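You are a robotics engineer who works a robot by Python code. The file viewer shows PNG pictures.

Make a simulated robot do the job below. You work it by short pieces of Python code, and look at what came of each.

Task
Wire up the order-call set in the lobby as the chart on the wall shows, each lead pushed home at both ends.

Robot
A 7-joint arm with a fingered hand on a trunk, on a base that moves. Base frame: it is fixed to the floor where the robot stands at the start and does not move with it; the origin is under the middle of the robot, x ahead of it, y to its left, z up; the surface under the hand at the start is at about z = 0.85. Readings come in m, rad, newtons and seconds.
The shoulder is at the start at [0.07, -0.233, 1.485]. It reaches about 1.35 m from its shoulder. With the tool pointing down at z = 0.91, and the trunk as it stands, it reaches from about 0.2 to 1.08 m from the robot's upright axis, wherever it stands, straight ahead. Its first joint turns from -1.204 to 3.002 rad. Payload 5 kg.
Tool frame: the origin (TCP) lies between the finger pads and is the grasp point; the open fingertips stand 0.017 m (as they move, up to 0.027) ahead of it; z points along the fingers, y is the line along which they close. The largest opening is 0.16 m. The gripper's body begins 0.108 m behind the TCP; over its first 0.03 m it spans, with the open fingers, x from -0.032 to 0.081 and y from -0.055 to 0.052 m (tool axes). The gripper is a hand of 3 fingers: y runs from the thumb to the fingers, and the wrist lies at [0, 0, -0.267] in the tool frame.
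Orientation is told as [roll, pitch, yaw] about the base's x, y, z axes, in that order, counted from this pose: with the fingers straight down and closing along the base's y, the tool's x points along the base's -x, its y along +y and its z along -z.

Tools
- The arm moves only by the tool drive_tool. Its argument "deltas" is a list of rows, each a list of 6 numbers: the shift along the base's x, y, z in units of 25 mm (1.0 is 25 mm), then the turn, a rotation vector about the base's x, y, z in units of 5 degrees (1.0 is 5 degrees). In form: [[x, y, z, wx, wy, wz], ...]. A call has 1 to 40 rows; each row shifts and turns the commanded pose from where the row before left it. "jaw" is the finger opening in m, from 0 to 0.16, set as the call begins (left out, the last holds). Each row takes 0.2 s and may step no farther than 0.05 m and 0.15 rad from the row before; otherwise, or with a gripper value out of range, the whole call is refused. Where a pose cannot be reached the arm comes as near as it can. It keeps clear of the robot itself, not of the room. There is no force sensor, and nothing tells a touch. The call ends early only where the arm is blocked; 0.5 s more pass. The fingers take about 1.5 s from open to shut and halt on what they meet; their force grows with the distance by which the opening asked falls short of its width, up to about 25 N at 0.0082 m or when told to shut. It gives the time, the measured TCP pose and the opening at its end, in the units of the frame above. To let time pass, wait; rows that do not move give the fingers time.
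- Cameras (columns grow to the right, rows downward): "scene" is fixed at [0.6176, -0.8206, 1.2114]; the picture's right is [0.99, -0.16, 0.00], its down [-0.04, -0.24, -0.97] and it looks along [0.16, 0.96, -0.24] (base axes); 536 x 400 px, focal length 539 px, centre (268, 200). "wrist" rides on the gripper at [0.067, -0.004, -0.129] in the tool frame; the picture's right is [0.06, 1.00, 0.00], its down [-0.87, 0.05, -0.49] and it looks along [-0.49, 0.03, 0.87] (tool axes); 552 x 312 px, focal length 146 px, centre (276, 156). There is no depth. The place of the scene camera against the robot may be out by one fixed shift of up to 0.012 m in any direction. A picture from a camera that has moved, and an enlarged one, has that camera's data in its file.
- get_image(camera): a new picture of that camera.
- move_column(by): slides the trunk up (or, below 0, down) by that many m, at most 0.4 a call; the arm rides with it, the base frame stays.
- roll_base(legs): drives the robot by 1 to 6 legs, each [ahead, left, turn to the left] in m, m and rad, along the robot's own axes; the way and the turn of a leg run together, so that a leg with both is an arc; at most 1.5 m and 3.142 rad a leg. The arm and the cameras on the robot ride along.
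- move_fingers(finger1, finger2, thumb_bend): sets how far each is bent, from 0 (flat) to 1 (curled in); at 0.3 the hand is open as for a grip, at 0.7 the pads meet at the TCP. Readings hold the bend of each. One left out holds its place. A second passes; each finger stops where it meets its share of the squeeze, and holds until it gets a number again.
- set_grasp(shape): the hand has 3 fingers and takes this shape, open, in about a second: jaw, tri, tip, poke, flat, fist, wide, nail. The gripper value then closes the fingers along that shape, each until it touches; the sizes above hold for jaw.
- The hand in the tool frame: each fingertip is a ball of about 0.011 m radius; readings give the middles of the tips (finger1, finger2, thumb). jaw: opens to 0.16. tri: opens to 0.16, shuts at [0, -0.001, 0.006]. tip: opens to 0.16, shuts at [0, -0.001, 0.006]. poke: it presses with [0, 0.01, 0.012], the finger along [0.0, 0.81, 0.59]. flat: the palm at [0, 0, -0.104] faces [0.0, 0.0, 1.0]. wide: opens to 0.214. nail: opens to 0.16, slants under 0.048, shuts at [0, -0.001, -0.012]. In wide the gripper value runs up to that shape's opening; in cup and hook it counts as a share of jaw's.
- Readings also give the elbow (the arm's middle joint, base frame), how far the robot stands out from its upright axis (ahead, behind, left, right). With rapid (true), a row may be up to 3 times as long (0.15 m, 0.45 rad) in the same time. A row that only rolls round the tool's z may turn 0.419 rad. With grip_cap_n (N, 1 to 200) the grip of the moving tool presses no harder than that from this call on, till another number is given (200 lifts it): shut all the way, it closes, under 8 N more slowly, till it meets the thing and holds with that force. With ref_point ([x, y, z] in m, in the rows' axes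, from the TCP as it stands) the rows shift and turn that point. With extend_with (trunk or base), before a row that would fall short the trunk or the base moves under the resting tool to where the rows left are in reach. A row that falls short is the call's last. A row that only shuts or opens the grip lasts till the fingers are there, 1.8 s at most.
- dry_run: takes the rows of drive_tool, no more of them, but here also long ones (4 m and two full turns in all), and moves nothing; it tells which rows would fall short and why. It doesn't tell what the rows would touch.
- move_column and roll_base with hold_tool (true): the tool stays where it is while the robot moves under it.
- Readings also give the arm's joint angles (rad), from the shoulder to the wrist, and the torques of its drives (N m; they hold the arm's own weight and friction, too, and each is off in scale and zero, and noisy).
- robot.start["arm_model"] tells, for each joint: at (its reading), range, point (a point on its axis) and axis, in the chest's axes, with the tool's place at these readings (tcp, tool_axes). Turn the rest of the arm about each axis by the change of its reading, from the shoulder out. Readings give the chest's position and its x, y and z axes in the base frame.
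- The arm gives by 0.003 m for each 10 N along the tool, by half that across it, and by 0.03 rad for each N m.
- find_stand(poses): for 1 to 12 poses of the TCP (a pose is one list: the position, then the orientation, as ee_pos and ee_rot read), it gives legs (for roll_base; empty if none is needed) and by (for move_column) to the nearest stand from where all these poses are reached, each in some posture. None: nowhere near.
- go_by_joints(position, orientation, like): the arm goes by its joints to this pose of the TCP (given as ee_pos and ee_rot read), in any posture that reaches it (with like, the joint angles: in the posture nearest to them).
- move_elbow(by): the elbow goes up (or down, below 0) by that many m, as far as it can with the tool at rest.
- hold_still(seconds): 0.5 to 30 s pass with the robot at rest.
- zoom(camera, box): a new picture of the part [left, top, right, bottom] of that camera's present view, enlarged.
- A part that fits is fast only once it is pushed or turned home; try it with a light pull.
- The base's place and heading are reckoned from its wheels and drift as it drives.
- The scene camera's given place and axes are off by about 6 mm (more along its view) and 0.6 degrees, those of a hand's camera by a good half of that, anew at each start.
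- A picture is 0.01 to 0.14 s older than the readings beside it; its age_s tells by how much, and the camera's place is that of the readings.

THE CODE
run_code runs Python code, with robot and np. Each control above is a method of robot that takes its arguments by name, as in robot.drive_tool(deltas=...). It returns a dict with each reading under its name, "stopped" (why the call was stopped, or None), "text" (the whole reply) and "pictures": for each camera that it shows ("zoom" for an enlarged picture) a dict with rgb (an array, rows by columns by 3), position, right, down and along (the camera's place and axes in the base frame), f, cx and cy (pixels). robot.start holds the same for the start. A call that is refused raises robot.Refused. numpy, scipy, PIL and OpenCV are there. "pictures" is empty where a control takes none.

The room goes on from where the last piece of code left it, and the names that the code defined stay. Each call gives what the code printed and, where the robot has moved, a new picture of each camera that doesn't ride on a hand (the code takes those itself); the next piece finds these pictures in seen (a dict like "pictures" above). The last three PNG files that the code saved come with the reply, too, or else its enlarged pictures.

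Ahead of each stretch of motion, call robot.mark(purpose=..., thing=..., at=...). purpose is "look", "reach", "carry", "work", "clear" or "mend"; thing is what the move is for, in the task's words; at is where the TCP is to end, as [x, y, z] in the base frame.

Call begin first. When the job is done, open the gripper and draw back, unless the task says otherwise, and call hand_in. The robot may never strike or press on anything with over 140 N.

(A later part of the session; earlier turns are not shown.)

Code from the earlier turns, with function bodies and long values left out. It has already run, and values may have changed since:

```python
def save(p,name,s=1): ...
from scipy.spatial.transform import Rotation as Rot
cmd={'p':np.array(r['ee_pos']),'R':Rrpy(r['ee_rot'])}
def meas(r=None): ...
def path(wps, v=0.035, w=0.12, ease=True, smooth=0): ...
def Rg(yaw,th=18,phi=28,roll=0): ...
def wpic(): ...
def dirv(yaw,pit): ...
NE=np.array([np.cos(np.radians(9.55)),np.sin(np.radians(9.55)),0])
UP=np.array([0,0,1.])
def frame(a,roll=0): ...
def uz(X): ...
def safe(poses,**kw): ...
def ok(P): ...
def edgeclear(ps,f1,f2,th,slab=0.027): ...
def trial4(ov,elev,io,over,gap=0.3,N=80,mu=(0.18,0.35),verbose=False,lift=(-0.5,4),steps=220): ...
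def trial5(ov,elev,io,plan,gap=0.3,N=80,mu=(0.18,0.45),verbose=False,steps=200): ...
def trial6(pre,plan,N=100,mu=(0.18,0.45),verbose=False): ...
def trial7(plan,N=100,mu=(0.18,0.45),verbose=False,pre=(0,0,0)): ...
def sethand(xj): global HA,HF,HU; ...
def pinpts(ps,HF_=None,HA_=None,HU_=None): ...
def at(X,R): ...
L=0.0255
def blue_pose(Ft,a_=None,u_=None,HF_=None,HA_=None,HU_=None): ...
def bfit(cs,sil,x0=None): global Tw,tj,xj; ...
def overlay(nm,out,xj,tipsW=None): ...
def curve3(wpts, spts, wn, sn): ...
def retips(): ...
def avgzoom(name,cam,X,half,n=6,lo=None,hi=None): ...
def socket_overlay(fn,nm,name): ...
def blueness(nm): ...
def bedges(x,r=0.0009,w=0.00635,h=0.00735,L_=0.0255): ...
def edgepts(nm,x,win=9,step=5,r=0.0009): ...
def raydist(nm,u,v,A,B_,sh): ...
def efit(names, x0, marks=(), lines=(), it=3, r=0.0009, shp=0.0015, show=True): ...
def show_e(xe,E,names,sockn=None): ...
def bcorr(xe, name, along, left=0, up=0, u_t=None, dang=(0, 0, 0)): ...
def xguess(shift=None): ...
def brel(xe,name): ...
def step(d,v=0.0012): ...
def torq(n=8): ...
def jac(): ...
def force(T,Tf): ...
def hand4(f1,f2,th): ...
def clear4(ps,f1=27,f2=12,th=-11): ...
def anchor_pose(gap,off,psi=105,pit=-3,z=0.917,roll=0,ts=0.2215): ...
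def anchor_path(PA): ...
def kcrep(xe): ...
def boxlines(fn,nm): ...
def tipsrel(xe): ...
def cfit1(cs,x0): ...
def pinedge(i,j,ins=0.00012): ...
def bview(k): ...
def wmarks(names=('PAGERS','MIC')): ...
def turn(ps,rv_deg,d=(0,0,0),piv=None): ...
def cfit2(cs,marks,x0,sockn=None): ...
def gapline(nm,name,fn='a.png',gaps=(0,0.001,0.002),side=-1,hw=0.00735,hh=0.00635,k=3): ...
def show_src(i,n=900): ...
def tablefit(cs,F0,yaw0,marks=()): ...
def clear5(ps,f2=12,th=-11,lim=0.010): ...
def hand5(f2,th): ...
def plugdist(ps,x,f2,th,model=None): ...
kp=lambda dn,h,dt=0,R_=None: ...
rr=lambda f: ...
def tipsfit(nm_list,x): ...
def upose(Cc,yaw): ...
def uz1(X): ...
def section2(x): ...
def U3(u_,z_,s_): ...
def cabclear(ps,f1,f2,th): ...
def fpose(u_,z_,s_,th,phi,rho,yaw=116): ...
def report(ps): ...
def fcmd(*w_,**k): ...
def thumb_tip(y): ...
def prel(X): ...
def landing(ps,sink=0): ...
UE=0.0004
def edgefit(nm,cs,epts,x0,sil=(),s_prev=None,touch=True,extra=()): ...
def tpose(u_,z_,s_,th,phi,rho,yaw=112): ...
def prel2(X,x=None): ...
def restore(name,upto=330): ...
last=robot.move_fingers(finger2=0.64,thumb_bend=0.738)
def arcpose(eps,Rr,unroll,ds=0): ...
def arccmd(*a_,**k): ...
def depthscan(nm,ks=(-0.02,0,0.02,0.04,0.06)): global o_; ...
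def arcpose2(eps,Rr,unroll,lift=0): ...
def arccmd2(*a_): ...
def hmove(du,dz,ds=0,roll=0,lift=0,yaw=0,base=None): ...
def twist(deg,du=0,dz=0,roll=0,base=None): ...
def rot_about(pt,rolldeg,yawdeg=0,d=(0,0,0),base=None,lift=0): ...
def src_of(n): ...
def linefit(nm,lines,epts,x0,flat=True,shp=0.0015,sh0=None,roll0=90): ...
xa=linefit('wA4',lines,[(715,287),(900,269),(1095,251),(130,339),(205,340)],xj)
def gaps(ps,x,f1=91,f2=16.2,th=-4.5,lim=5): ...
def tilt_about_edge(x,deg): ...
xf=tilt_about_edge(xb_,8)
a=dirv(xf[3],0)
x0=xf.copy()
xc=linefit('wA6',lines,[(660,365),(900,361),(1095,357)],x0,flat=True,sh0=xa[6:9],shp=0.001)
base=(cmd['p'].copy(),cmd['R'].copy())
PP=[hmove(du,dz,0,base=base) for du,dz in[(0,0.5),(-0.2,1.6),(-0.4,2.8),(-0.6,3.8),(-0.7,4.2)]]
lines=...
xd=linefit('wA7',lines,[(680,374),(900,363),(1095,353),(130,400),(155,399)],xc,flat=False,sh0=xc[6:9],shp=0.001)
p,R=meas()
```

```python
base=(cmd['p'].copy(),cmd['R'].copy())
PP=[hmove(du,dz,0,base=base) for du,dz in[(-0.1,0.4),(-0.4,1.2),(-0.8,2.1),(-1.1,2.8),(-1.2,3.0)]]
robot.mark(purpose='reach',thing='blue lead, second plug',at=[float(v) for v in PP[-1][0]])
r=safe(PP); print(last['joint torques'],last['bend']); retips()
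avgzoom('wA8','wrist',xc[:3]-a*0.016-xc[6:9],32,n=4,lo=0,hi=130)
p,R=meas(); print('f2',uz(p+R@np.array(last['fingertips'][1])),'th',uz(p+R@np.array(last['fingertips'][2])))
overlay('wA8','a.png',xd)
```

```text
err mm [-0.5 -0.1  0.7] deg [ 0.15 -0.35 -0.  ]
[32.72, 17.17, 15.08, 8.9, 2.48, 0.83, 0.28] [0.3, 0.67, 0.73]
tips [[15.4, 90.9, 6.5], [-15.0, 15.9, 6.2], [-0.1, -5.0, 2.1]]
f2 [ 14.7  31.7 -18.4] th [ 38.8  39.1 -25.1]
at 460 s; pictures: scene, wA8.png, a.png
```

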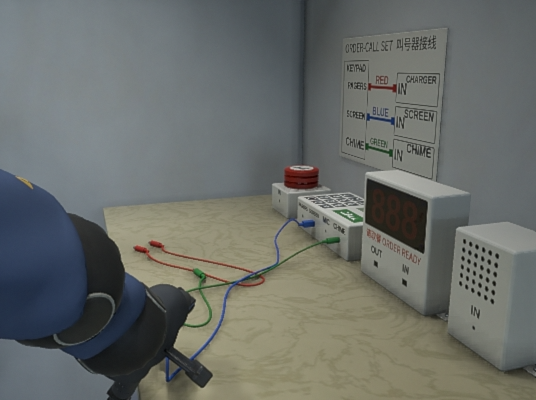

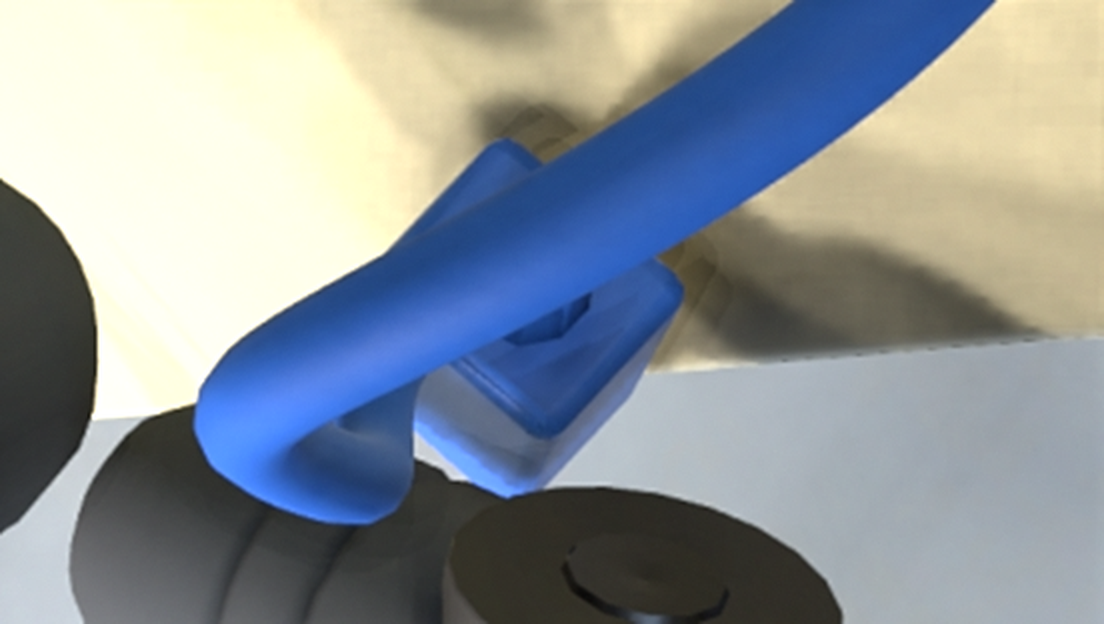

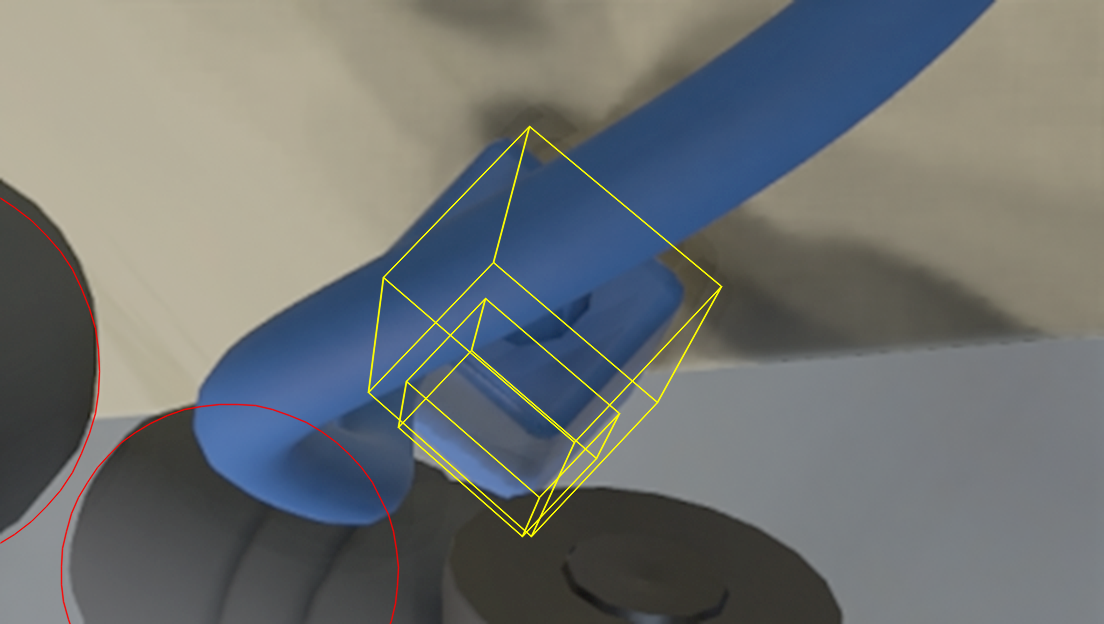

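```python
lines=[((L,-1,1),(L,-1,-1),[(515,142),(540,162),(660,260),(678,277)]),((L,-1,-1),(L,1,-1),[(674,312),(560,430)]),((L,1,-1),(L,1,1),[(525,432),(452,368)]),((L,-1,-1),(0,-1,-1),[(678,308),(632,392)]),((L,-1,1),(L,1,1),[(488,146),(390,250)]),((0,-1,-1),(0,1,-1),[(622,402),(545,485)]),((0,1,-1),(0,1,1),[(495,494),(418,433)])]
xd=linefit('wA8',lines,[(655,372),(900,348),(1095,334),(97,420),(140,417)],xd,flat=False,sh0=xc[6:9],shp=0.001)
p,R=meas(); dv=p+xd[6:9]-cmd['p']; print('dv',dv*1000)
a=dirv(xd[3],0); nL=np.cross(UP,a)
Pin=xd[:3]-a*0.0155; print('pinch pt',uz(Pin))
F2g=Pin+nL*(0.00735+0.0165); F2g[2]=0.8498+0.003; print('f2 goal',uz(F2g))
FFn=np.array([-0.015,0.0202,0.0062]); TTn=np.array([0,-0.0245,0.005])
Rgoal=Rg(119,15,24.5,-21)
def rep(ps,f2=20.2,th=-24.5,x=None,f1=91):
    x=xd if x is None else x
    g_=gaps(ps,x,f1,f2,th,lim=12); gm={}
    for k,d,_,_ in g_: gm[k]=min(gm.get(k,99),float(d))
    return 'f2',uz(ps[0]+ps[1]@FFn).tolist(),'th',uz(ps[0]+ps[1]@TTn).tolist(),gm,{k:float(v) for k,v in edgeclear((ps[0]-NE*UE,ps[1]),f1,f2,th).items() if v<10}
G=(F2g-Rgoal@FFn,Rgoal); print(rep(G))
F2now=p+xd[6:9]+R@FFn
W1=(U3(4,40,-21)-Rg(112,38,8,-32)@FFn,Rg(112,38,8,-32)); W2=(U3(-6,36,-27)-Rg(116,20,18,-24)@FFn,Rg(116,20,18,-24)); W3=(G[0]+UP*0.022+NE*0.001,Rgoal)
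PP=path([(w_[0]-dv,w_[1]) for w_ in(W1,W2,W3)],v=0.006,w=0.09,smooth=0.7); print(len(PP),ok(PP))
for ps in PP: print(rep((ps[0]+dv,ps[1])))
```

```text
rms 1.52 [120.9  -7.   89.3] shift [-1.8 -0.3 -1. ]
  s 0 [[-0.7, 12.4, -11.4], [0.0, -0.2, -12.7], [13.7, 0.0, -7.4]] (BL,BR,TR)
  s 0.013 [[4.0, 14.0, -23.4], [4.7, 1.4, -24.8], [18.4, 1.6, -19.4]] (BL,BR,TR)
  s 0.0255 [[8.5, 15.5, -34.9], [9.2, 2.9, -36.3], [22.9, 3.1, -30.9]] (BL,BR,TR)
f2 [ 12.6  30.6 -18.6] [22.8  2.5 13.7]
th [ 36.5  37.8 -25.5] [27.9 22.4 29.6]
dv [-2.2957 -0.3841 -0.307 ]
pinch pt [ 12.2   6.2 -23.8]
f2 goal [-10.1   3.  -32.5]
('f2', [-10.1, 3.0, -32.5], 'th', [28.9, 22.1, -14.0], {'th1': 2.6, 'f2a': 6.1}, {'f2a': 0.5, 'f2N': 2.0})
11 OK
('f2', [9.0, 29.4, -19.4], 'th', [51.1, 50.7, -18.8], {'f2a': 2.8, 'f2b': 8.7, 'f2N': 4.9}, {})
('f2', [7.7, 32.2, -19.8], 'th', [49.8, 53.4, -18.9], {'f2a': 6.4, 'f2N': 7.1}, {})
('f2', [5.7, 36.4, -20.4], 'th', [47.9, 57.4, -19.1], {'f2a': 11.4, 'f2N': 10.5}, {})
('f2', [3.6, 39.1, -21.1], 'th', [45.9, 60.0, -19.2], {}, {})
('f2', [1.2, 38.7, -22.5], 'th', [43.2, 59.7, -18.3], {'f2N': 11.8}, {})
('f2', [-1.2, 37.7, -24.0], 'th', [40.6, 58.6, -17.3], {'f2N': 10.3}, {})
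('f2', [-3.6, 36.8, -25.4], 'th', [37.9, 57.4, -16.5], {'f2N': 9.1}, {})
('f2', [-5.8, 35.0, -27.1], 'th', [35.4, 55.1, -15.8], {'f2N': 7.4}, {})
('f2', [-7.6, 30.5, -29.7], 'th', [32.6, 50.1, -14.8], {'f2a': 10.5, 'f2N': 5.5}, {})
('f2', [-8.6, 26.8, -31.6], 'th', [30.8, 46.1, -14.3], {'f2a': 8.9, 'f2N': 6.5}, {})
('f2', [-9.1, 25.0, -32.5], 'th', [29.9, 44.1, -14.0], {'f2a': 8.3, 'f2N': 7.3}, {})
at 460 s; pictures: scene
```

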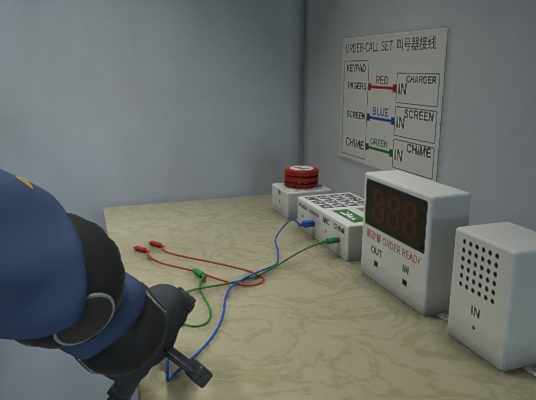

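```python
FFn=np.array([-0.015,0.0168,0.006]); TTn=np.array([0,-0.0285,0.005])
F2g=U3(-11.3,3,-33); G=(F2g-Rgoal@FFn,Rgoal)
W1=(U3(7,39,-20)-Rg(112,40,8,-33)@FFn,Rg(112,40,8,-33)); W2=(U3(-5,37,-27)-Rg(116,20,18,-24)@FFn,Rg(116,20,18,-24)); W3=(G[0]+UP*0.020+NE*0.002,Rgoal)
robot.mark(purpose='reach',thing='blue lead, second plug',at=[float(v) for v in G[0]])
last=robot.move_fingers(finger2=0.672,thumb_bend=0.618); print(last['fingertips'])
dv2=np.array([-0.001,0,0.0005])
PP=path([(W1[0]-dv,W1[1]),(W2[0]-dv2,W2[1]),(W3[0]-dv2,W3[1])],v=0.005,w=0.075,smooth=0.7)
r=safe(PP); retips(); print(last['joint angles'])
XN=xd[:3]-a*0.012
avgzoom('wB0','wrist',XN+UP*0.008,44,n=3); avgzoom('sB0','scene',XN+UP*0.008,28,n=3)
p,R=meas(); print('f2',uz(p+R@np.array(last['fingertips'][1])),'th',uz(p+R@np.array(last['fingertips'][2])))
```

```text
[[0.0152, 0.0905, 0.0054], [-0.0157, 0.0162, 0.0063], [0.0001, -0.029, 0.0052]]
err mm [-0.4  0.1  0.7] deg [ 0.2  -0.15  0.13]
tips [[15.3, 91.0, 6.5], [-14.8, 16.0, 6.1], [0.0, -29.9, 4.9]]
[1.293, 1.052, -1.937, 2.171, -0.642, -0.358, -1.707]
f2 [ -8.   23.3 -32.6] th [ 31.5  43.1 -13.2]
at 464 s; pictures: scene, wB0.png, sB0.png
```

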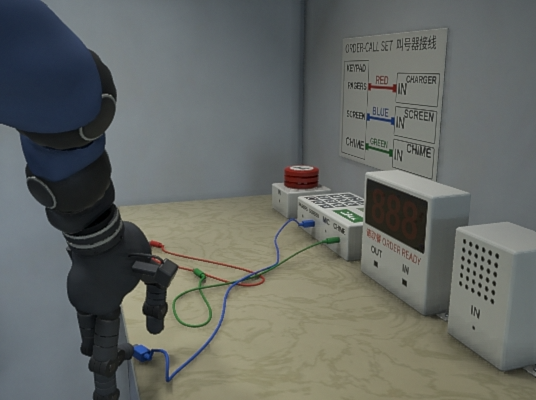

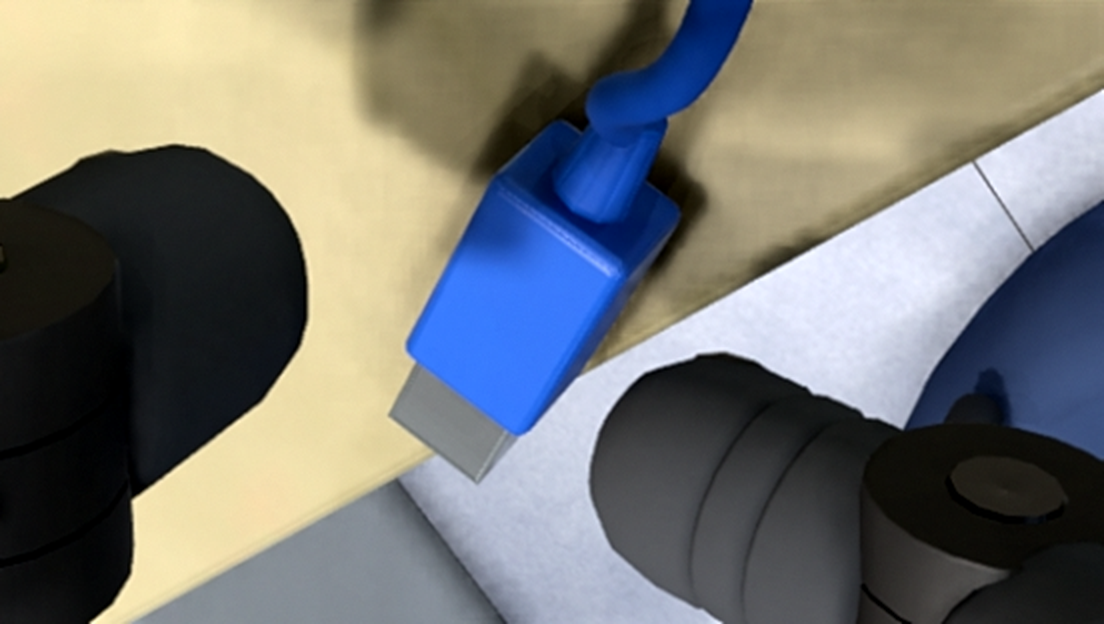

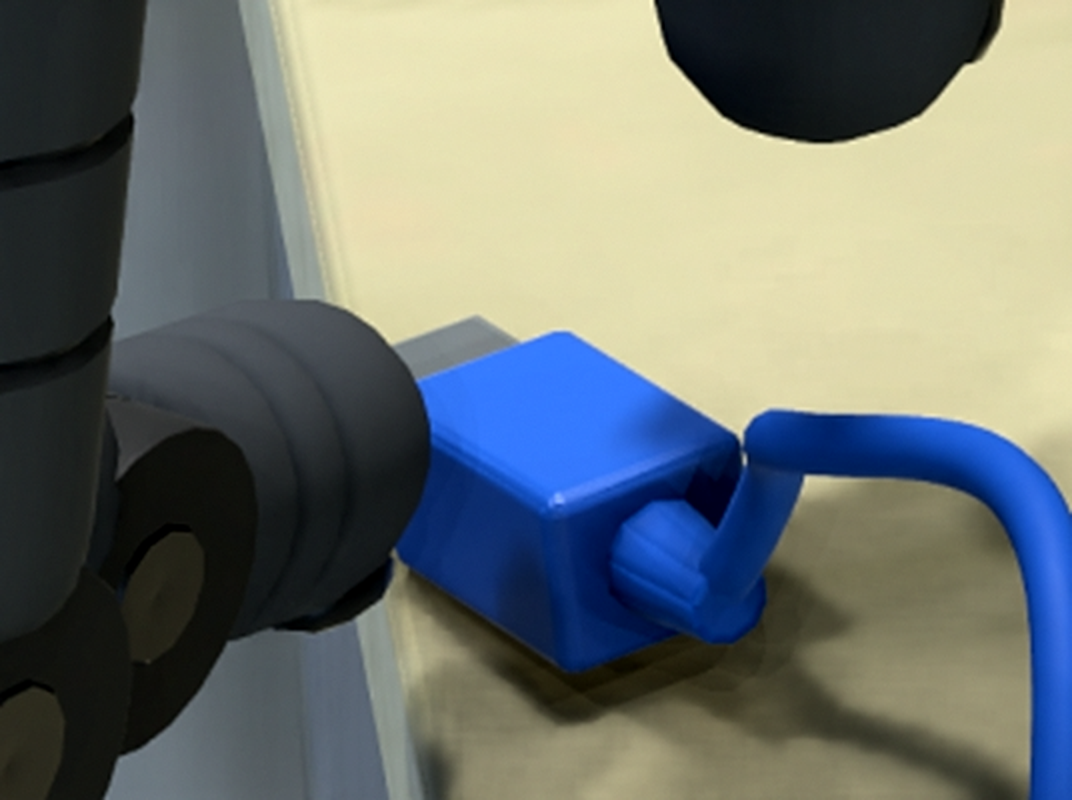

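```python
FF=np.array([-0.015,0.0165,0.0062]); TT=np.array([0,-0.0295,0.005])
cs=[('wB0',L,1,1,496,180),('wB0',L,1,-1,617,272),('wB0',0,1,1,408,349),('wB0',0,1,-1,522,433),('wB0',L,-1,-1,680,214),('wB0',L,-1,1,562,121),('sB0',L,1,-1,556,503),('sB0',L,1,1,738,440),('sB0',0,1,1,562,332),('sB0',L,-1,-1,570,671)]
sil=[('wB0',2,u,v) for u,v in[(180,145),(240,172),(290,230),(307,295)]]+[('wB0',1,u,v) for u,v in[(720,353),(645,375),(602,425),(590,480),(605,535)]]+[('sB0',1,u,v) for u,v in[(380,335),(418,385),(431,440),(420,510)]]+[('sB0',2,u,v) for u,v in[(672,58),(725,120),(820,142),(915,115)]]
xj,Tw,tj,E=edgefit('wB0',cs,[(135,622),(300,532),(430,458),(620,355),(850,229),(1095,93)],xd,sil,touch=True,extra=('sB0',)); show_e(xj[:9],E,['wB0','sB0'])
```

```text
rms 0.49 n 263 ang [121.7  -5.3  90.2] shift [-0.2  3.1 -2. ] tips [[-15.1, 17.0, 6.6], [-0.1, -29.1, 5.8]] lowest -0.2
f2 uz [ -8.3  20.5 -29.8] left/up/behind [ 13.3 -23.7  19.3]
th uz [ 31.5  40.  -10.3] left/up/behind [33.2 20.4 18. ]
chi 67 gap 7.3 | xi 162 gap 1.5 | iota 114.2
  s 0 [[-0.2, 11.8, -6.5], [0.2, -0.9, -7.6], [13.8, -1.0, -2.1]] (BL,BR,TR)
  s 0.013 [[4.7, 13.0, -18.5], [5.1, 0.3, -19.6], [18.7, 0.3, -14.1]] (BL,BR,TR)
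  s 0.0255 [[9.4, 14.1, -30.0], [9.8, 1.5, -31.1], [23.4, 1.4, -25.6]] (BL,BR,TR)
at 464 s; pictures: a.png, b.png
```

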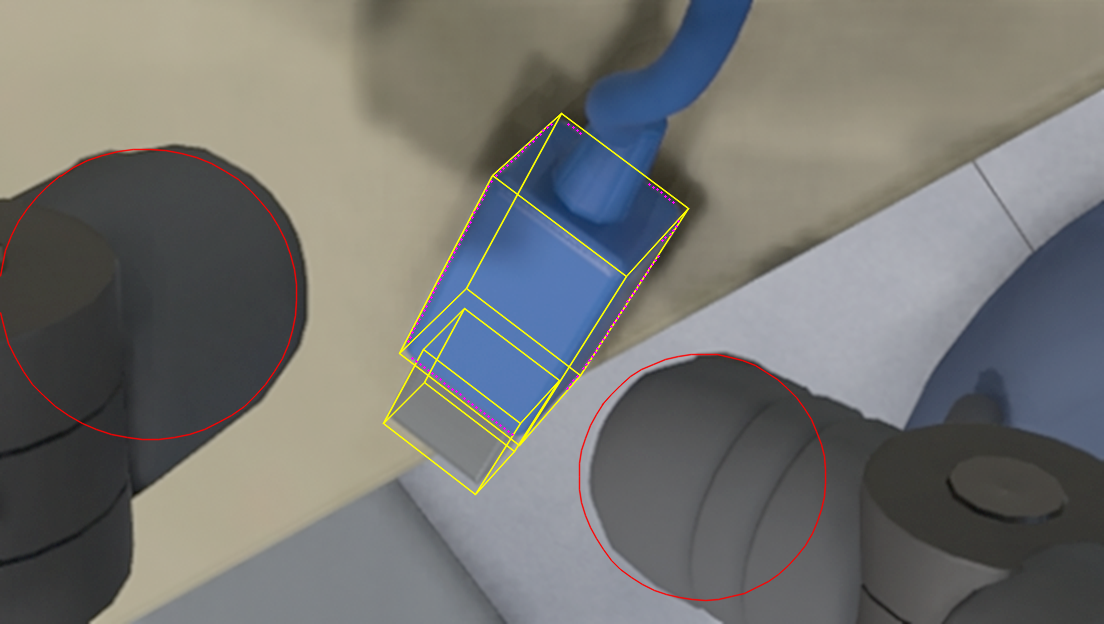

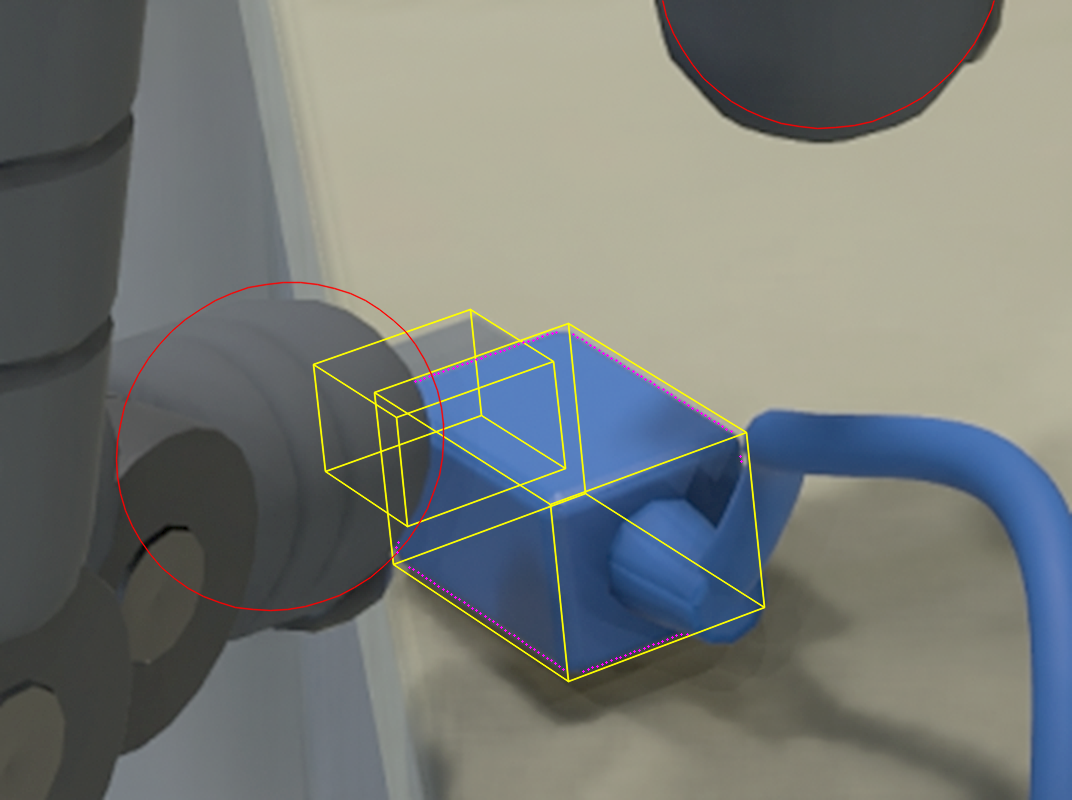

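```python
xd=xj[:9].copy(); a=dirv(xd[3],0); nL=np.cross(UP,a)
last=robot.move_fingers(thumb_bend=0.654); t_=retips()
FF=np.array([-0.015,0.0168,0.0064]); TT=np.array([0,t_[2][1]+0.0005,0.0055]); FFn,TTn=FF,TT
p,R=meas(); dv=p+xd[6:9]-cmd['p']; print('dv',dv*1000)
Pin=xd[:3]-dirv(xd[3],xd[4])*0.0140
TA=Pin-nL*(0.00735+0.0111+0.0014); TA[2]=0.8498+0.0165
RA=Rg(121,15,24.5,-8); A1=(TA-RA@TT,RA)
A0=(A1[0]+UP*0.012+nL*0.0005,Rg(120,15,24.5,-13)); A0=(TA+UP*0.013-A0[1]@TT,A0[1])
RB=Rg(117,15,24.5,-14); TB=TA+nL*0.0050-UP*0.0002; A2=(TB-RB@TT,RB)
for ps in(A0,A1,A2): print(rep(ps,16.8,TT[1]*1000),prel2(ps[0]+ps[1]@FF,xd),prel2(ps[0]+ps[1]@TT,xd))
PP=path([(w_[0]-dv,w_[1]) for w_ in(A0,A1)],v=0.003,w=0.05,smooth=0.6)
for ps in PP: print(rep((ps[0]+dv,ps[1]),16.8,TT[1]*1000))
```

```text
tips [[15.3, 91.0, 6.5], [-14.8, 16.0, 6.1], [-0.1, -22.0, 5.0]]
dv [-0.5658  2.9911 -1.4043]
('f2', [-6.1, 18.8, -25.4], 'th', [30.5, 29.5, -9.7], {'th1': 9.3, 'f2a': 3.5, 'f2N': 5.7}, {'f2a': 9.8, 'f2N': 4.4}) [ 11.9 -19.9  15.9] [22.8 19.8 16.1]
('f2', [-6.5, 9.3, -26.3], 'th', [30.5, 16.5, -9.7], {'th1': 1.4, 'f2a': 2.9, 'f2N': 9.4}, {'th1': 5.4, 'thN': 3.8, 'f2a': 1.4, 'f2N': 1.1}) [  2.4 -20.7  15.7] [ 9.8 19.8 14.9]
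('f2', [-11.3, 5.0, -25.3], 'th', [25.8, 16.3, -11.6], {'th1': -3.4, 'f2a': 6.9}, {'th1': 5.2, 'thN': 4.7, 'f2a': 2.4, 'f2N': 4.4}) [ -1.7 -24.7  12.5] [ 9.6 14.8 14.9]
('f2', [-8.1, 20.5, -29.5], 'th', [27.2, 36.0, -14.9], {'f2a': 7.2, 'f2N': 7.5}, {'f2N': 7.0})
('f2', [-7.6, 20.1, -28.5], 'th', [28.0, 34.4, -13.6], {'th1': 11.5, 'f2a': 6.3, 'f2N': 7.1}, {'f2N': 6.3})
('f2', [-6.8, 19.5, -26.9], 'th', [29.3, 31.9, -11.6], {'th1': 10.2, 'f2a': 4.9, 'f2N': 6.4}, {'f2N': 5.3})
('f2', [-6.3, 18.6, -25.7], 'th', [30.3, 29.3, -10.1], {'th1': 8.9, 'f2a': 3.7, 'f2N': 6.0}, {'f2a': 9.6, 'f2N': 4.2})
('f2', [-6.2, 16.5, -25.6], 'th', [30.5, 26.2, -9.7], {'th1': 6.8, 'f2a': 2.9, 'f2N': 6.2}, {'f2a': 7.6, 'f2N': 2.0})
('f2', [-6.3, 14.1, -25.9], 'th', [30.5, 23.0, -9.7], {'th1': 4.6, 'f2a': 2.6, 'f2N': 6.7}, {'f2a': 5.5, 'f2N': 0.3})
('f2', [-6.4, 11.7, -26.1], 'th', [30.5, 19.7, -9.7], {'th1': 2.7, 'f2a': 2.7, 'f2N': 7.8}, {'th1': 8.6, 'thN': 7.2, 'f2a': 3.4, 'f2N': 0.7})
('f2', [-6.5, 10.1, -26.2], 'th', [30.5, 17.6, -9.7], {'th1': 1.8, 'f2a': 2.8, 'f2N': 8.8}, {'th1': 6.4, 'thN': 4.9, 'f2a': 2.1, 'f2N': 1.0})
('f2', [-6.5, 9.3, -26.3], 'th', [30.5, 16.5, -9.7], {'th1': 1.4, 'f2a': 2.9, 'f2N': 9.4}, {'th1': 5.4, 'thN': 3.8, 'f2a': 1.4, 'f2N': 1.1})
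at 465 s; pictures: scene
```

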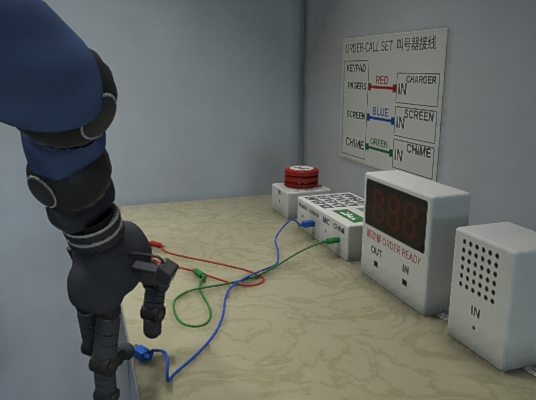

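```python
TA=Pin-nL*(0.00735+0.0111+0.0006); TA[2]=0.8498+0.0168
RA=Rg(120,15,24.5,-7); A1=(TA-RA@TT,RA)
R_=Rg(120,15,24.5,-9); A0=(TA+UP*0.012+nL*0.0003-R_@TT,R_)
RB=Rg(116.5,15,24.5,-13); TB=TA+nL*0.0045-UP*0.0004; A2=(TB-RB@TT,RB)
PP=path([(w_[0]-dv,w_[1]) for w_ in(A0,A1)],v=0.003,w=0.05,smooth=0.6)
print(min(edgeclear((ps[0]+dv-NE*UE,ps[1]),91,16.8,-21.5)['f2N'] for ps in PP))
robot.mark(purpose='reach',thing='blue lead, second plug',at=[float(v) for v in A2[0]])
r=safe(PP)
p,R=meas(); print('f2',uz(p+xd[6:9]+R@FF),'th',uz(p+xd[6:9]+R@TT))
XN=xd[:3]-a*0.012
avgzoom('wB1','wrist',XN+UP*0.004,40,n=2); avgzoom('sB1','scene',XN+UP*0.004,28,n=2)
```

```text
2.3
err mm [ 0.5 -0.3  0.3] deg [ 0.23 -0.37  0.11]
f2 [ -6.7   9.9 -26.4] th [ 30.6  16.7 -10.4]
at 467 s; pictures: scene, wB1.png, sB1.png
```

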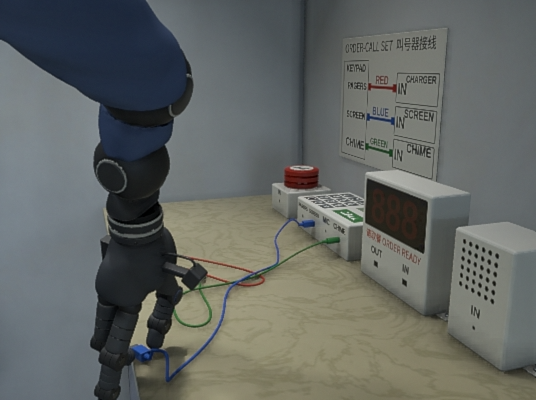

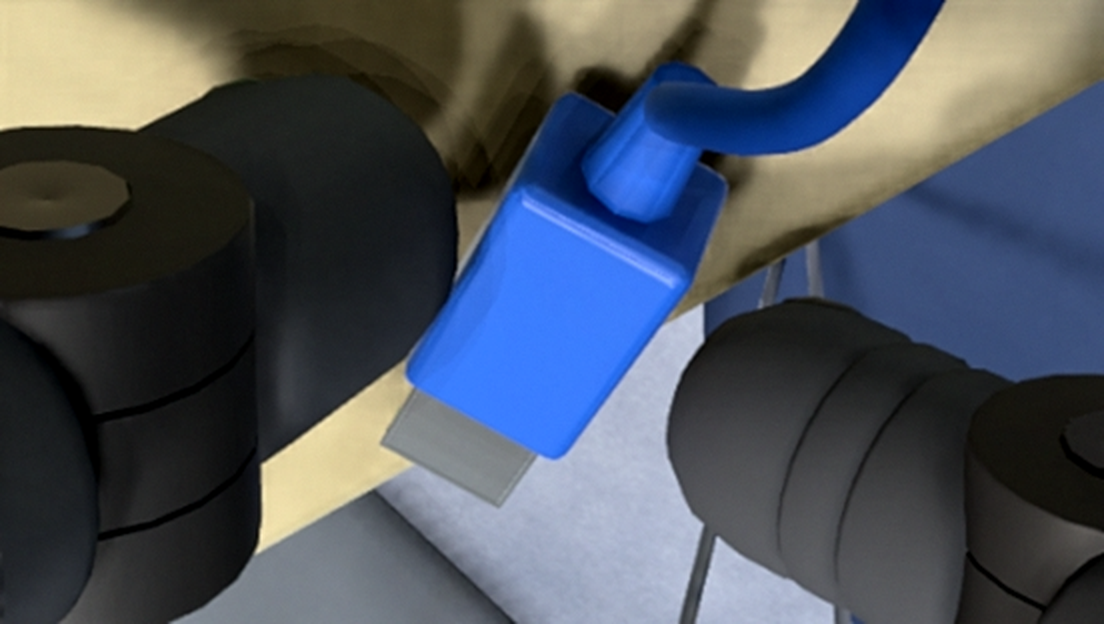

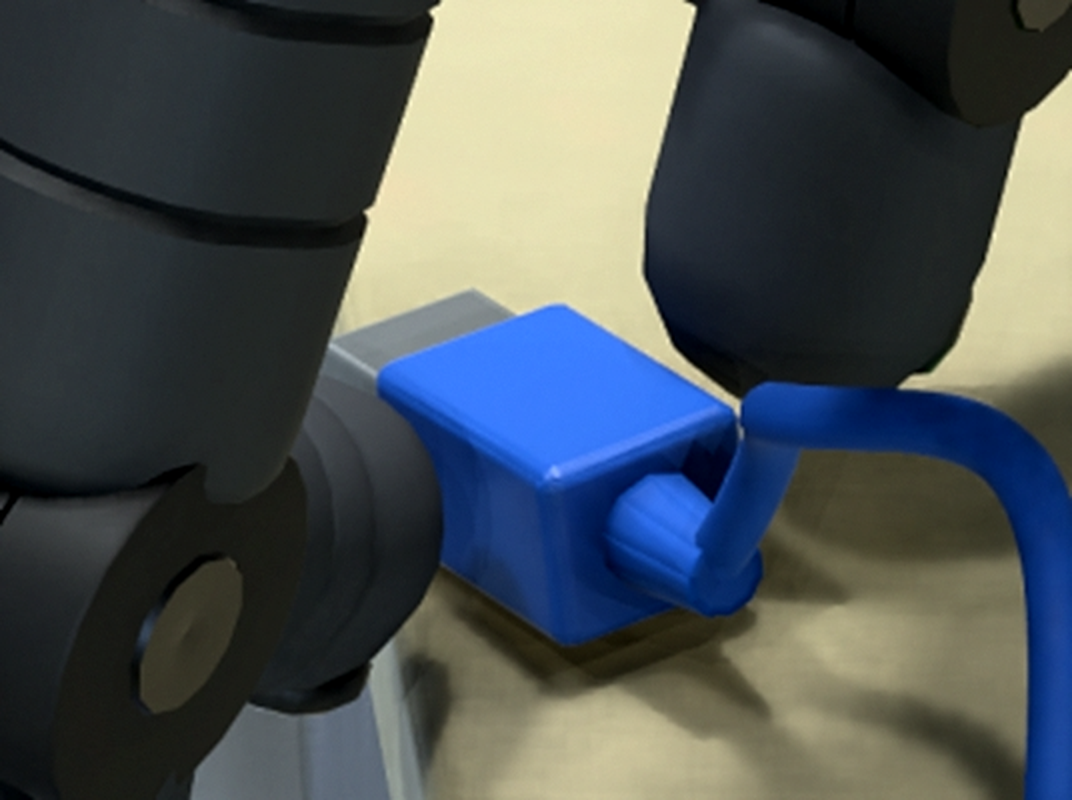

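```python
RB=Rg(116,15,24.5,-14); TB=TA+nL*0.0058-UP*0.0004; A2=(TB-RB@TT,RB)
PP=path([(A2[0]-dv,A2[1])],v=0.0012,w=0.03)
robot.mark(purpose='work',thing='blue lead, second plug: bring it to the edge for the pinch',at=[float(v) for v in A2[0]])
r=safe(PP)
p,R=meas(); print('f2',uz(p+xd[6:9]+R@FF),'th',uz(p+xd[6:9]+R@TT))
XN=xd[:3]-a*0.012+nL*0.003
avgzoom('wB2','wrist',XN+UP*0.004,40,n=2); avgzoom('sB2','scene',XN+UP*0.004,28,n=2)
```

```text
err mm [1.4 0.9 0. ] deg [ 0.24 -0.14 -0.04]
f2 [-11.    4.4 -24.5] th [ 26.3  15.9 -11.5]
at 469 s; pictures: scene, wB2.png, sB2.png
```

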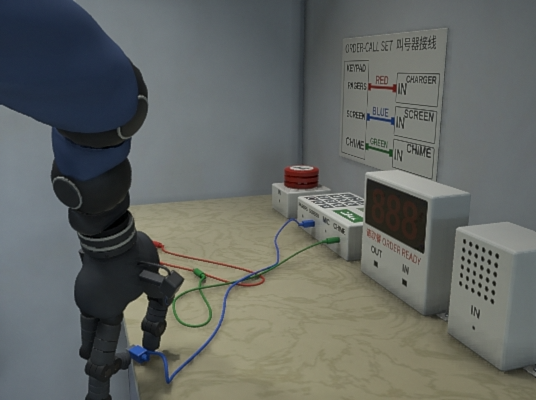

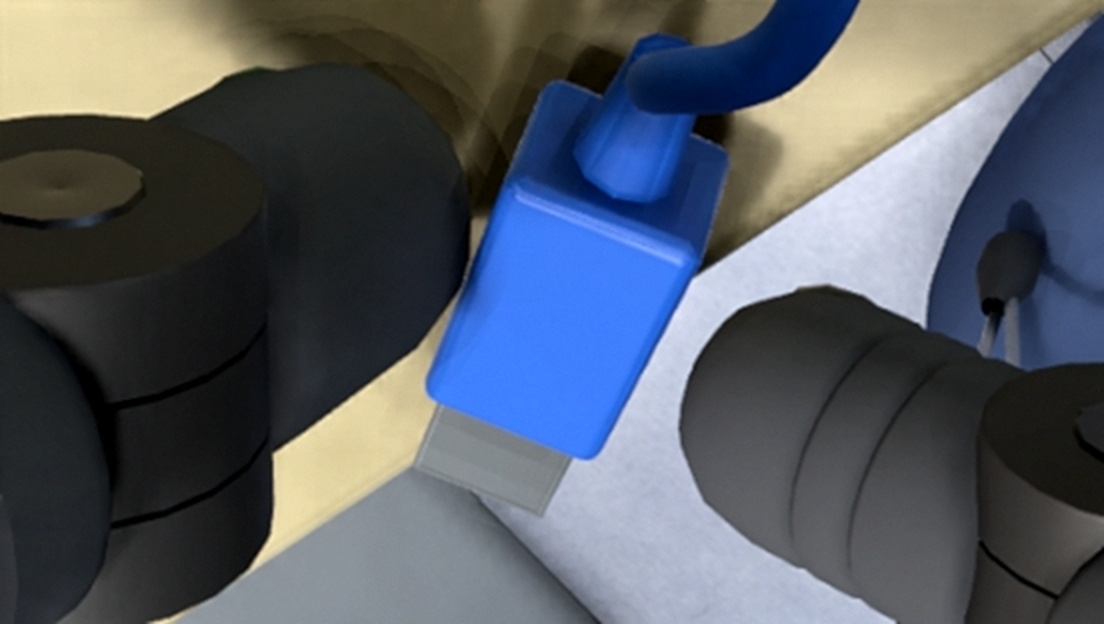

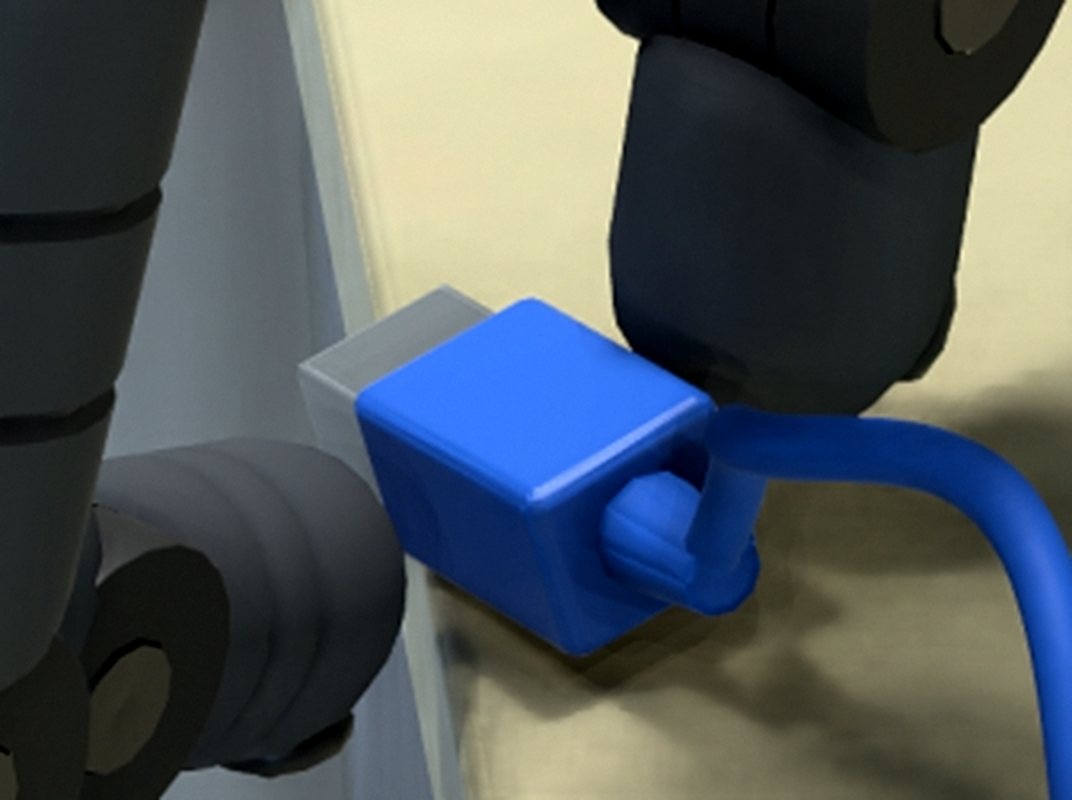

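```python
cs=[('wB2',L,1,1,514,186),('wB2',L,1,-1,697,262),('wB2',0,1,1,428,394),('wB2',0,1,-1,594,458),('wB2',L,-1,-1,727,150),('wB2',L,-1,1,552,83),('sB2',L,1,-1,531,503),('sB2',L,1,1,708,400),('sB2',0,1,1,530,298),('sB2',0,1,-1,358,399),('sB2',L,-1,-1,575,655)]
sil=[('wB2',2,u,v) for u,v in[(345,64),(410,98),(455,160),(469,225)]]+[('wB2',1,u,v) for u,v in[(800,291),(740,311),(695,362),(680,425),(695,485)]]+[('sB2',1,u,v) for u,v in[(300,445),(360,478),(395,530),(406,590),(390,660)]]+[('sB2',2,u,v) for u,v in[(610,250),(616,315),(633,348)]]
xj,Tw,tj,E=edgefit('wB2',cs,[(185,620),(300,540),(410,469),(705,270),(900,147),(1095,17)],xd,sil,touch=True,extra=('sB2',)); show_e(xj[:9],E,['wB2','sB2'])
print(prel2(Tw[0],xj),prel2(Tw[1],xj))
```

```text
rms 0.42 n 268 ang [122.7  -6.2  79.3] shift [-0.2  2.7 -0.8] tips [[-16.0, 18.2, 6.2], [-0.7, -20.3, 5.0]] lowest 0.0
f2 uz [-12.9   5.4 -25.1] left/up/behind [  2.3 -21.6  10. ]
th uz [ 24.7  17.2 -12.4] left/up/behind [ 6.1 19.4 14.3]
chi 106 gap 3.8 | xi 136 gap 0.5 | iota 95.4
  s 0 [[-4.9, 10.9, -10.1], [-2.2, -1.5, -10.4], [11.0, 1.3, -4.5]] (BL,BR,TR)
  s 0.013 [[0.2, 12.4, -22.0], [2.9, -0.0, -22.3], [16.1, 2.7, -16.4]] (BL,BR,TR)
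  s 0.0255 [[5.1, 13.7, -33.4], [7.8, 1.3, -33.8], [20.9, 4.0, -27.8]] (BL,BR,TR)
[  2.3 -21.6  10. ] [ 6.1 19.4 14.3]
at 469 s; pictures: a.png, b.png
```

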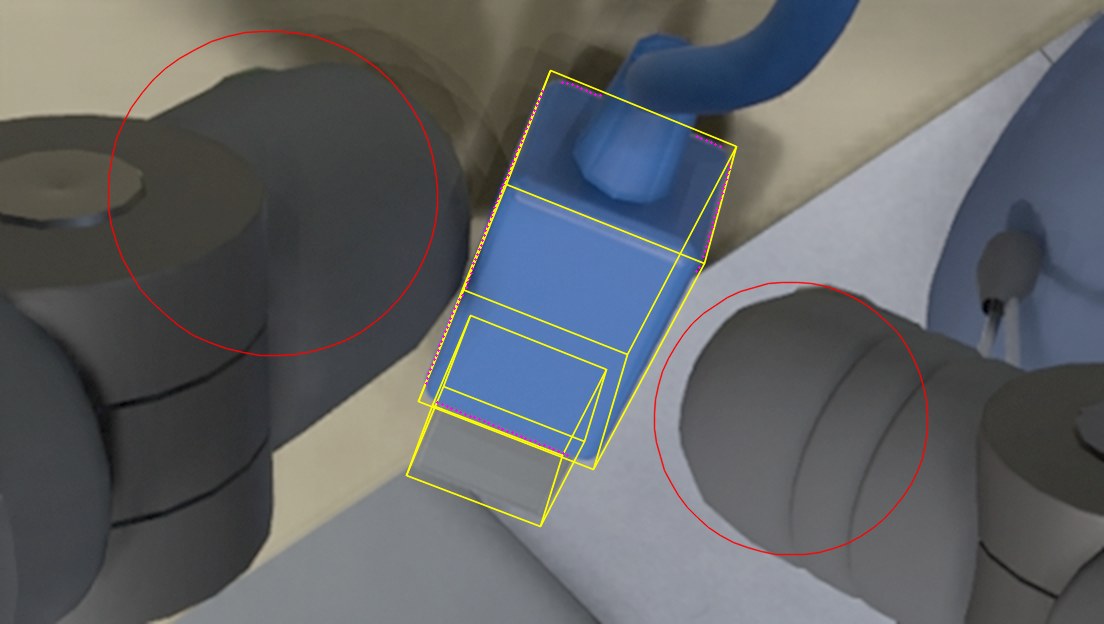

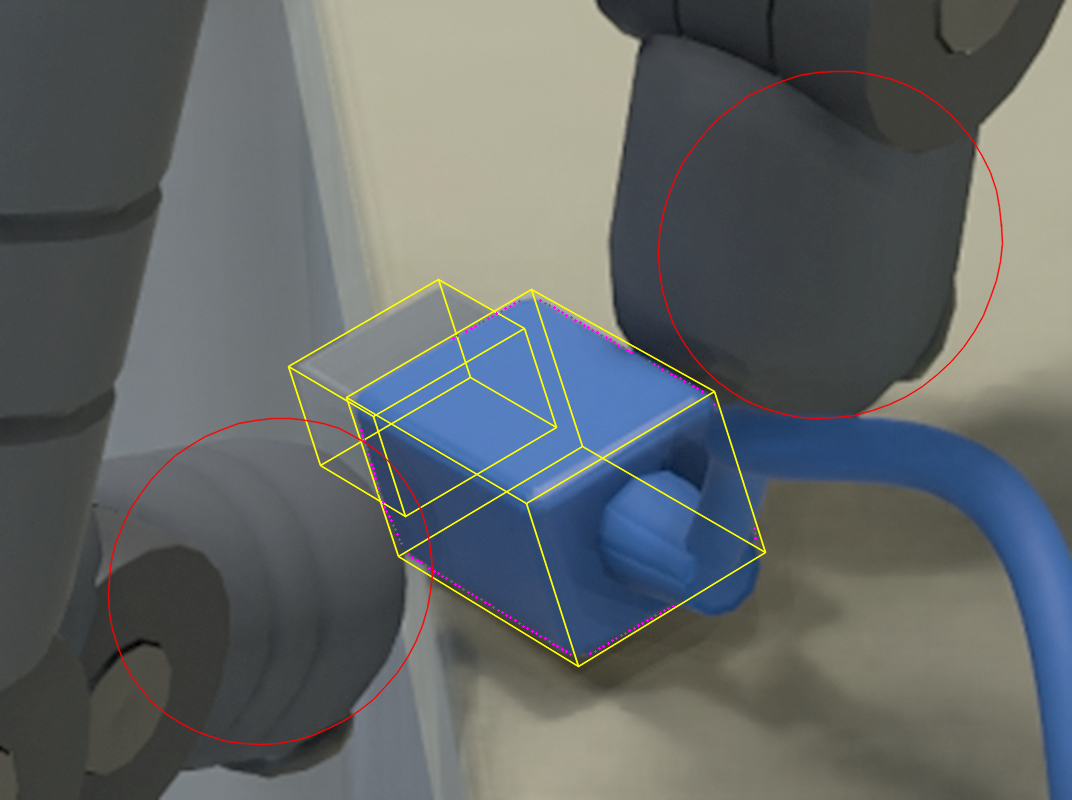

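```python
xd=xj[:9].copy(); FF=np.array([-0.0155,0.0178,0.0062]); TT=np.array([-0.0005,-0.0205,0.005]); FFn,TTn=FF,TT
p,R=meas(); dv=p+xd[6:9]-cmd['p']; print('dv',dv*1000)
def roll_plug(x,deg):
    a=dirv(x[3],x[4]); n,u=frame(a,x[5]); P=x[:3]-n*0.00635-u*0.00735; dR=Rot.from_rotvec(a*np.radians(deg)).as_matrix(); y=x.copy(); y[:3]=P+dR@(x[:3]-P); y[5]+=np.radians(deg); return y
xp=roll_plug(xd,-9)
Tnow=p+xd[6:9]+R@TT; a=dirv(xd[3],0); nL=np.cross(UP,a)
for yw,ro in((122,-19),(124,-19),(126,-19),(124,-21)):
    R_=Rg(yw,15,24.5,ro); T_=Tnow+nL*0.0006-UP*0.0003-a*0.0002; ps=(T_-R_@TT,R_)
    f_c=ps[0]+R_@(FF-[0,0.002,0]); t_c=ps[0]+R_@(TT+[0,0.002,0])
    print(yw,ro,rep(ps,17.8,-20.5),'closed',prel2(f_c,xp),prel2(t_c,xp),{k:float(v) for k,v in edgeclear((ps[0]-NE*UE,ps[1]),91,15.5,-18).items() if v<6})
```

```text
dv [ 1.1633  3.5404 -0.8298]
122 -19 ('f2', [-10.1, 2.0, -29.1], 'th', [24.6, 17.0, -12.8], {'th1': 0.3, 'f2a': 3.4}, {'th1': 5.3, 'thN': 6.0, 'f2a': -0.1, 'f2N': 2.0}) closed [  0.6 -18.6  13.7] [ 1.4 18.8 15.3] {'th1': 4.3, 'thN': 5.0, 'f2a': -1.2, 'f2N': 0.3}
124 -19 ('f2', [-9.5, 2.0, -30.3], 'th', [24.6, 17.0, -12.8], {'th1': 0.3, 'f2a': 3.3}, {'th1': 5.3, 'thN': 6.0, 'f2a': -0.7, 'f2N': 1.4}) closed [  0.5 -18.6  14.9] [ 1.4 18.8 15.4] {'th1': 4.3, 'thN': 5.0, 'f2a': -1.7, 'f2N': -0.2}
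126 -19 ('f2', [-8.9, 2.0, -31.5], 'th', [24.6, 17.0, -12.8], {'th1': 0.3, 'f2a': 3.2}, {'th1': 5.3, 'thN': 6.0, 'f2a': -1.3, 'f2N': 0.8}) closed [  0.3 -18.6  16.2] [ 1.3 18.8 15.4] {'th1': 4.3, 'thN': 5.0, 'f2a': -2.3, 'f2N': -0.6}
124 -21 ('f2', [-9.0, 0.6, -30.1], 'th', [24.6, 17.0, -12.8], {'th1': 0.3, 'f2a': 3.0}, {'th1': 5.3, 'thN': 6.5, 'f2a': -1.4, 'f2N': 0.5}) closed [ -0.9 -18.6  14.8] [ 1.3 18.8 15.3] {'th1': 4.3, 'thN': 5.4, 'f2a': -2.5, 'f2N': -0.6}
at 469 s; pictures: none, as the robot has not moved
```

```python
last=robot.move_fingers(thumb_bend=0.667); t_=retips()
XN=xd[:3]-a*0.012+nL*0.002
avgzoom('wB3','wrist',XN+UP*0.002,40,n=2); avgzoom('sB3','scene',XN+UP*0.002,28,n=2)
```

```text
tips [[15.5, 91.0, 6.6], [-14.7, 16.1, 6.4], [0.3, -19.9, 5.0]]
at 470 s; pictures: scene, wB3.png, sB3.png
```

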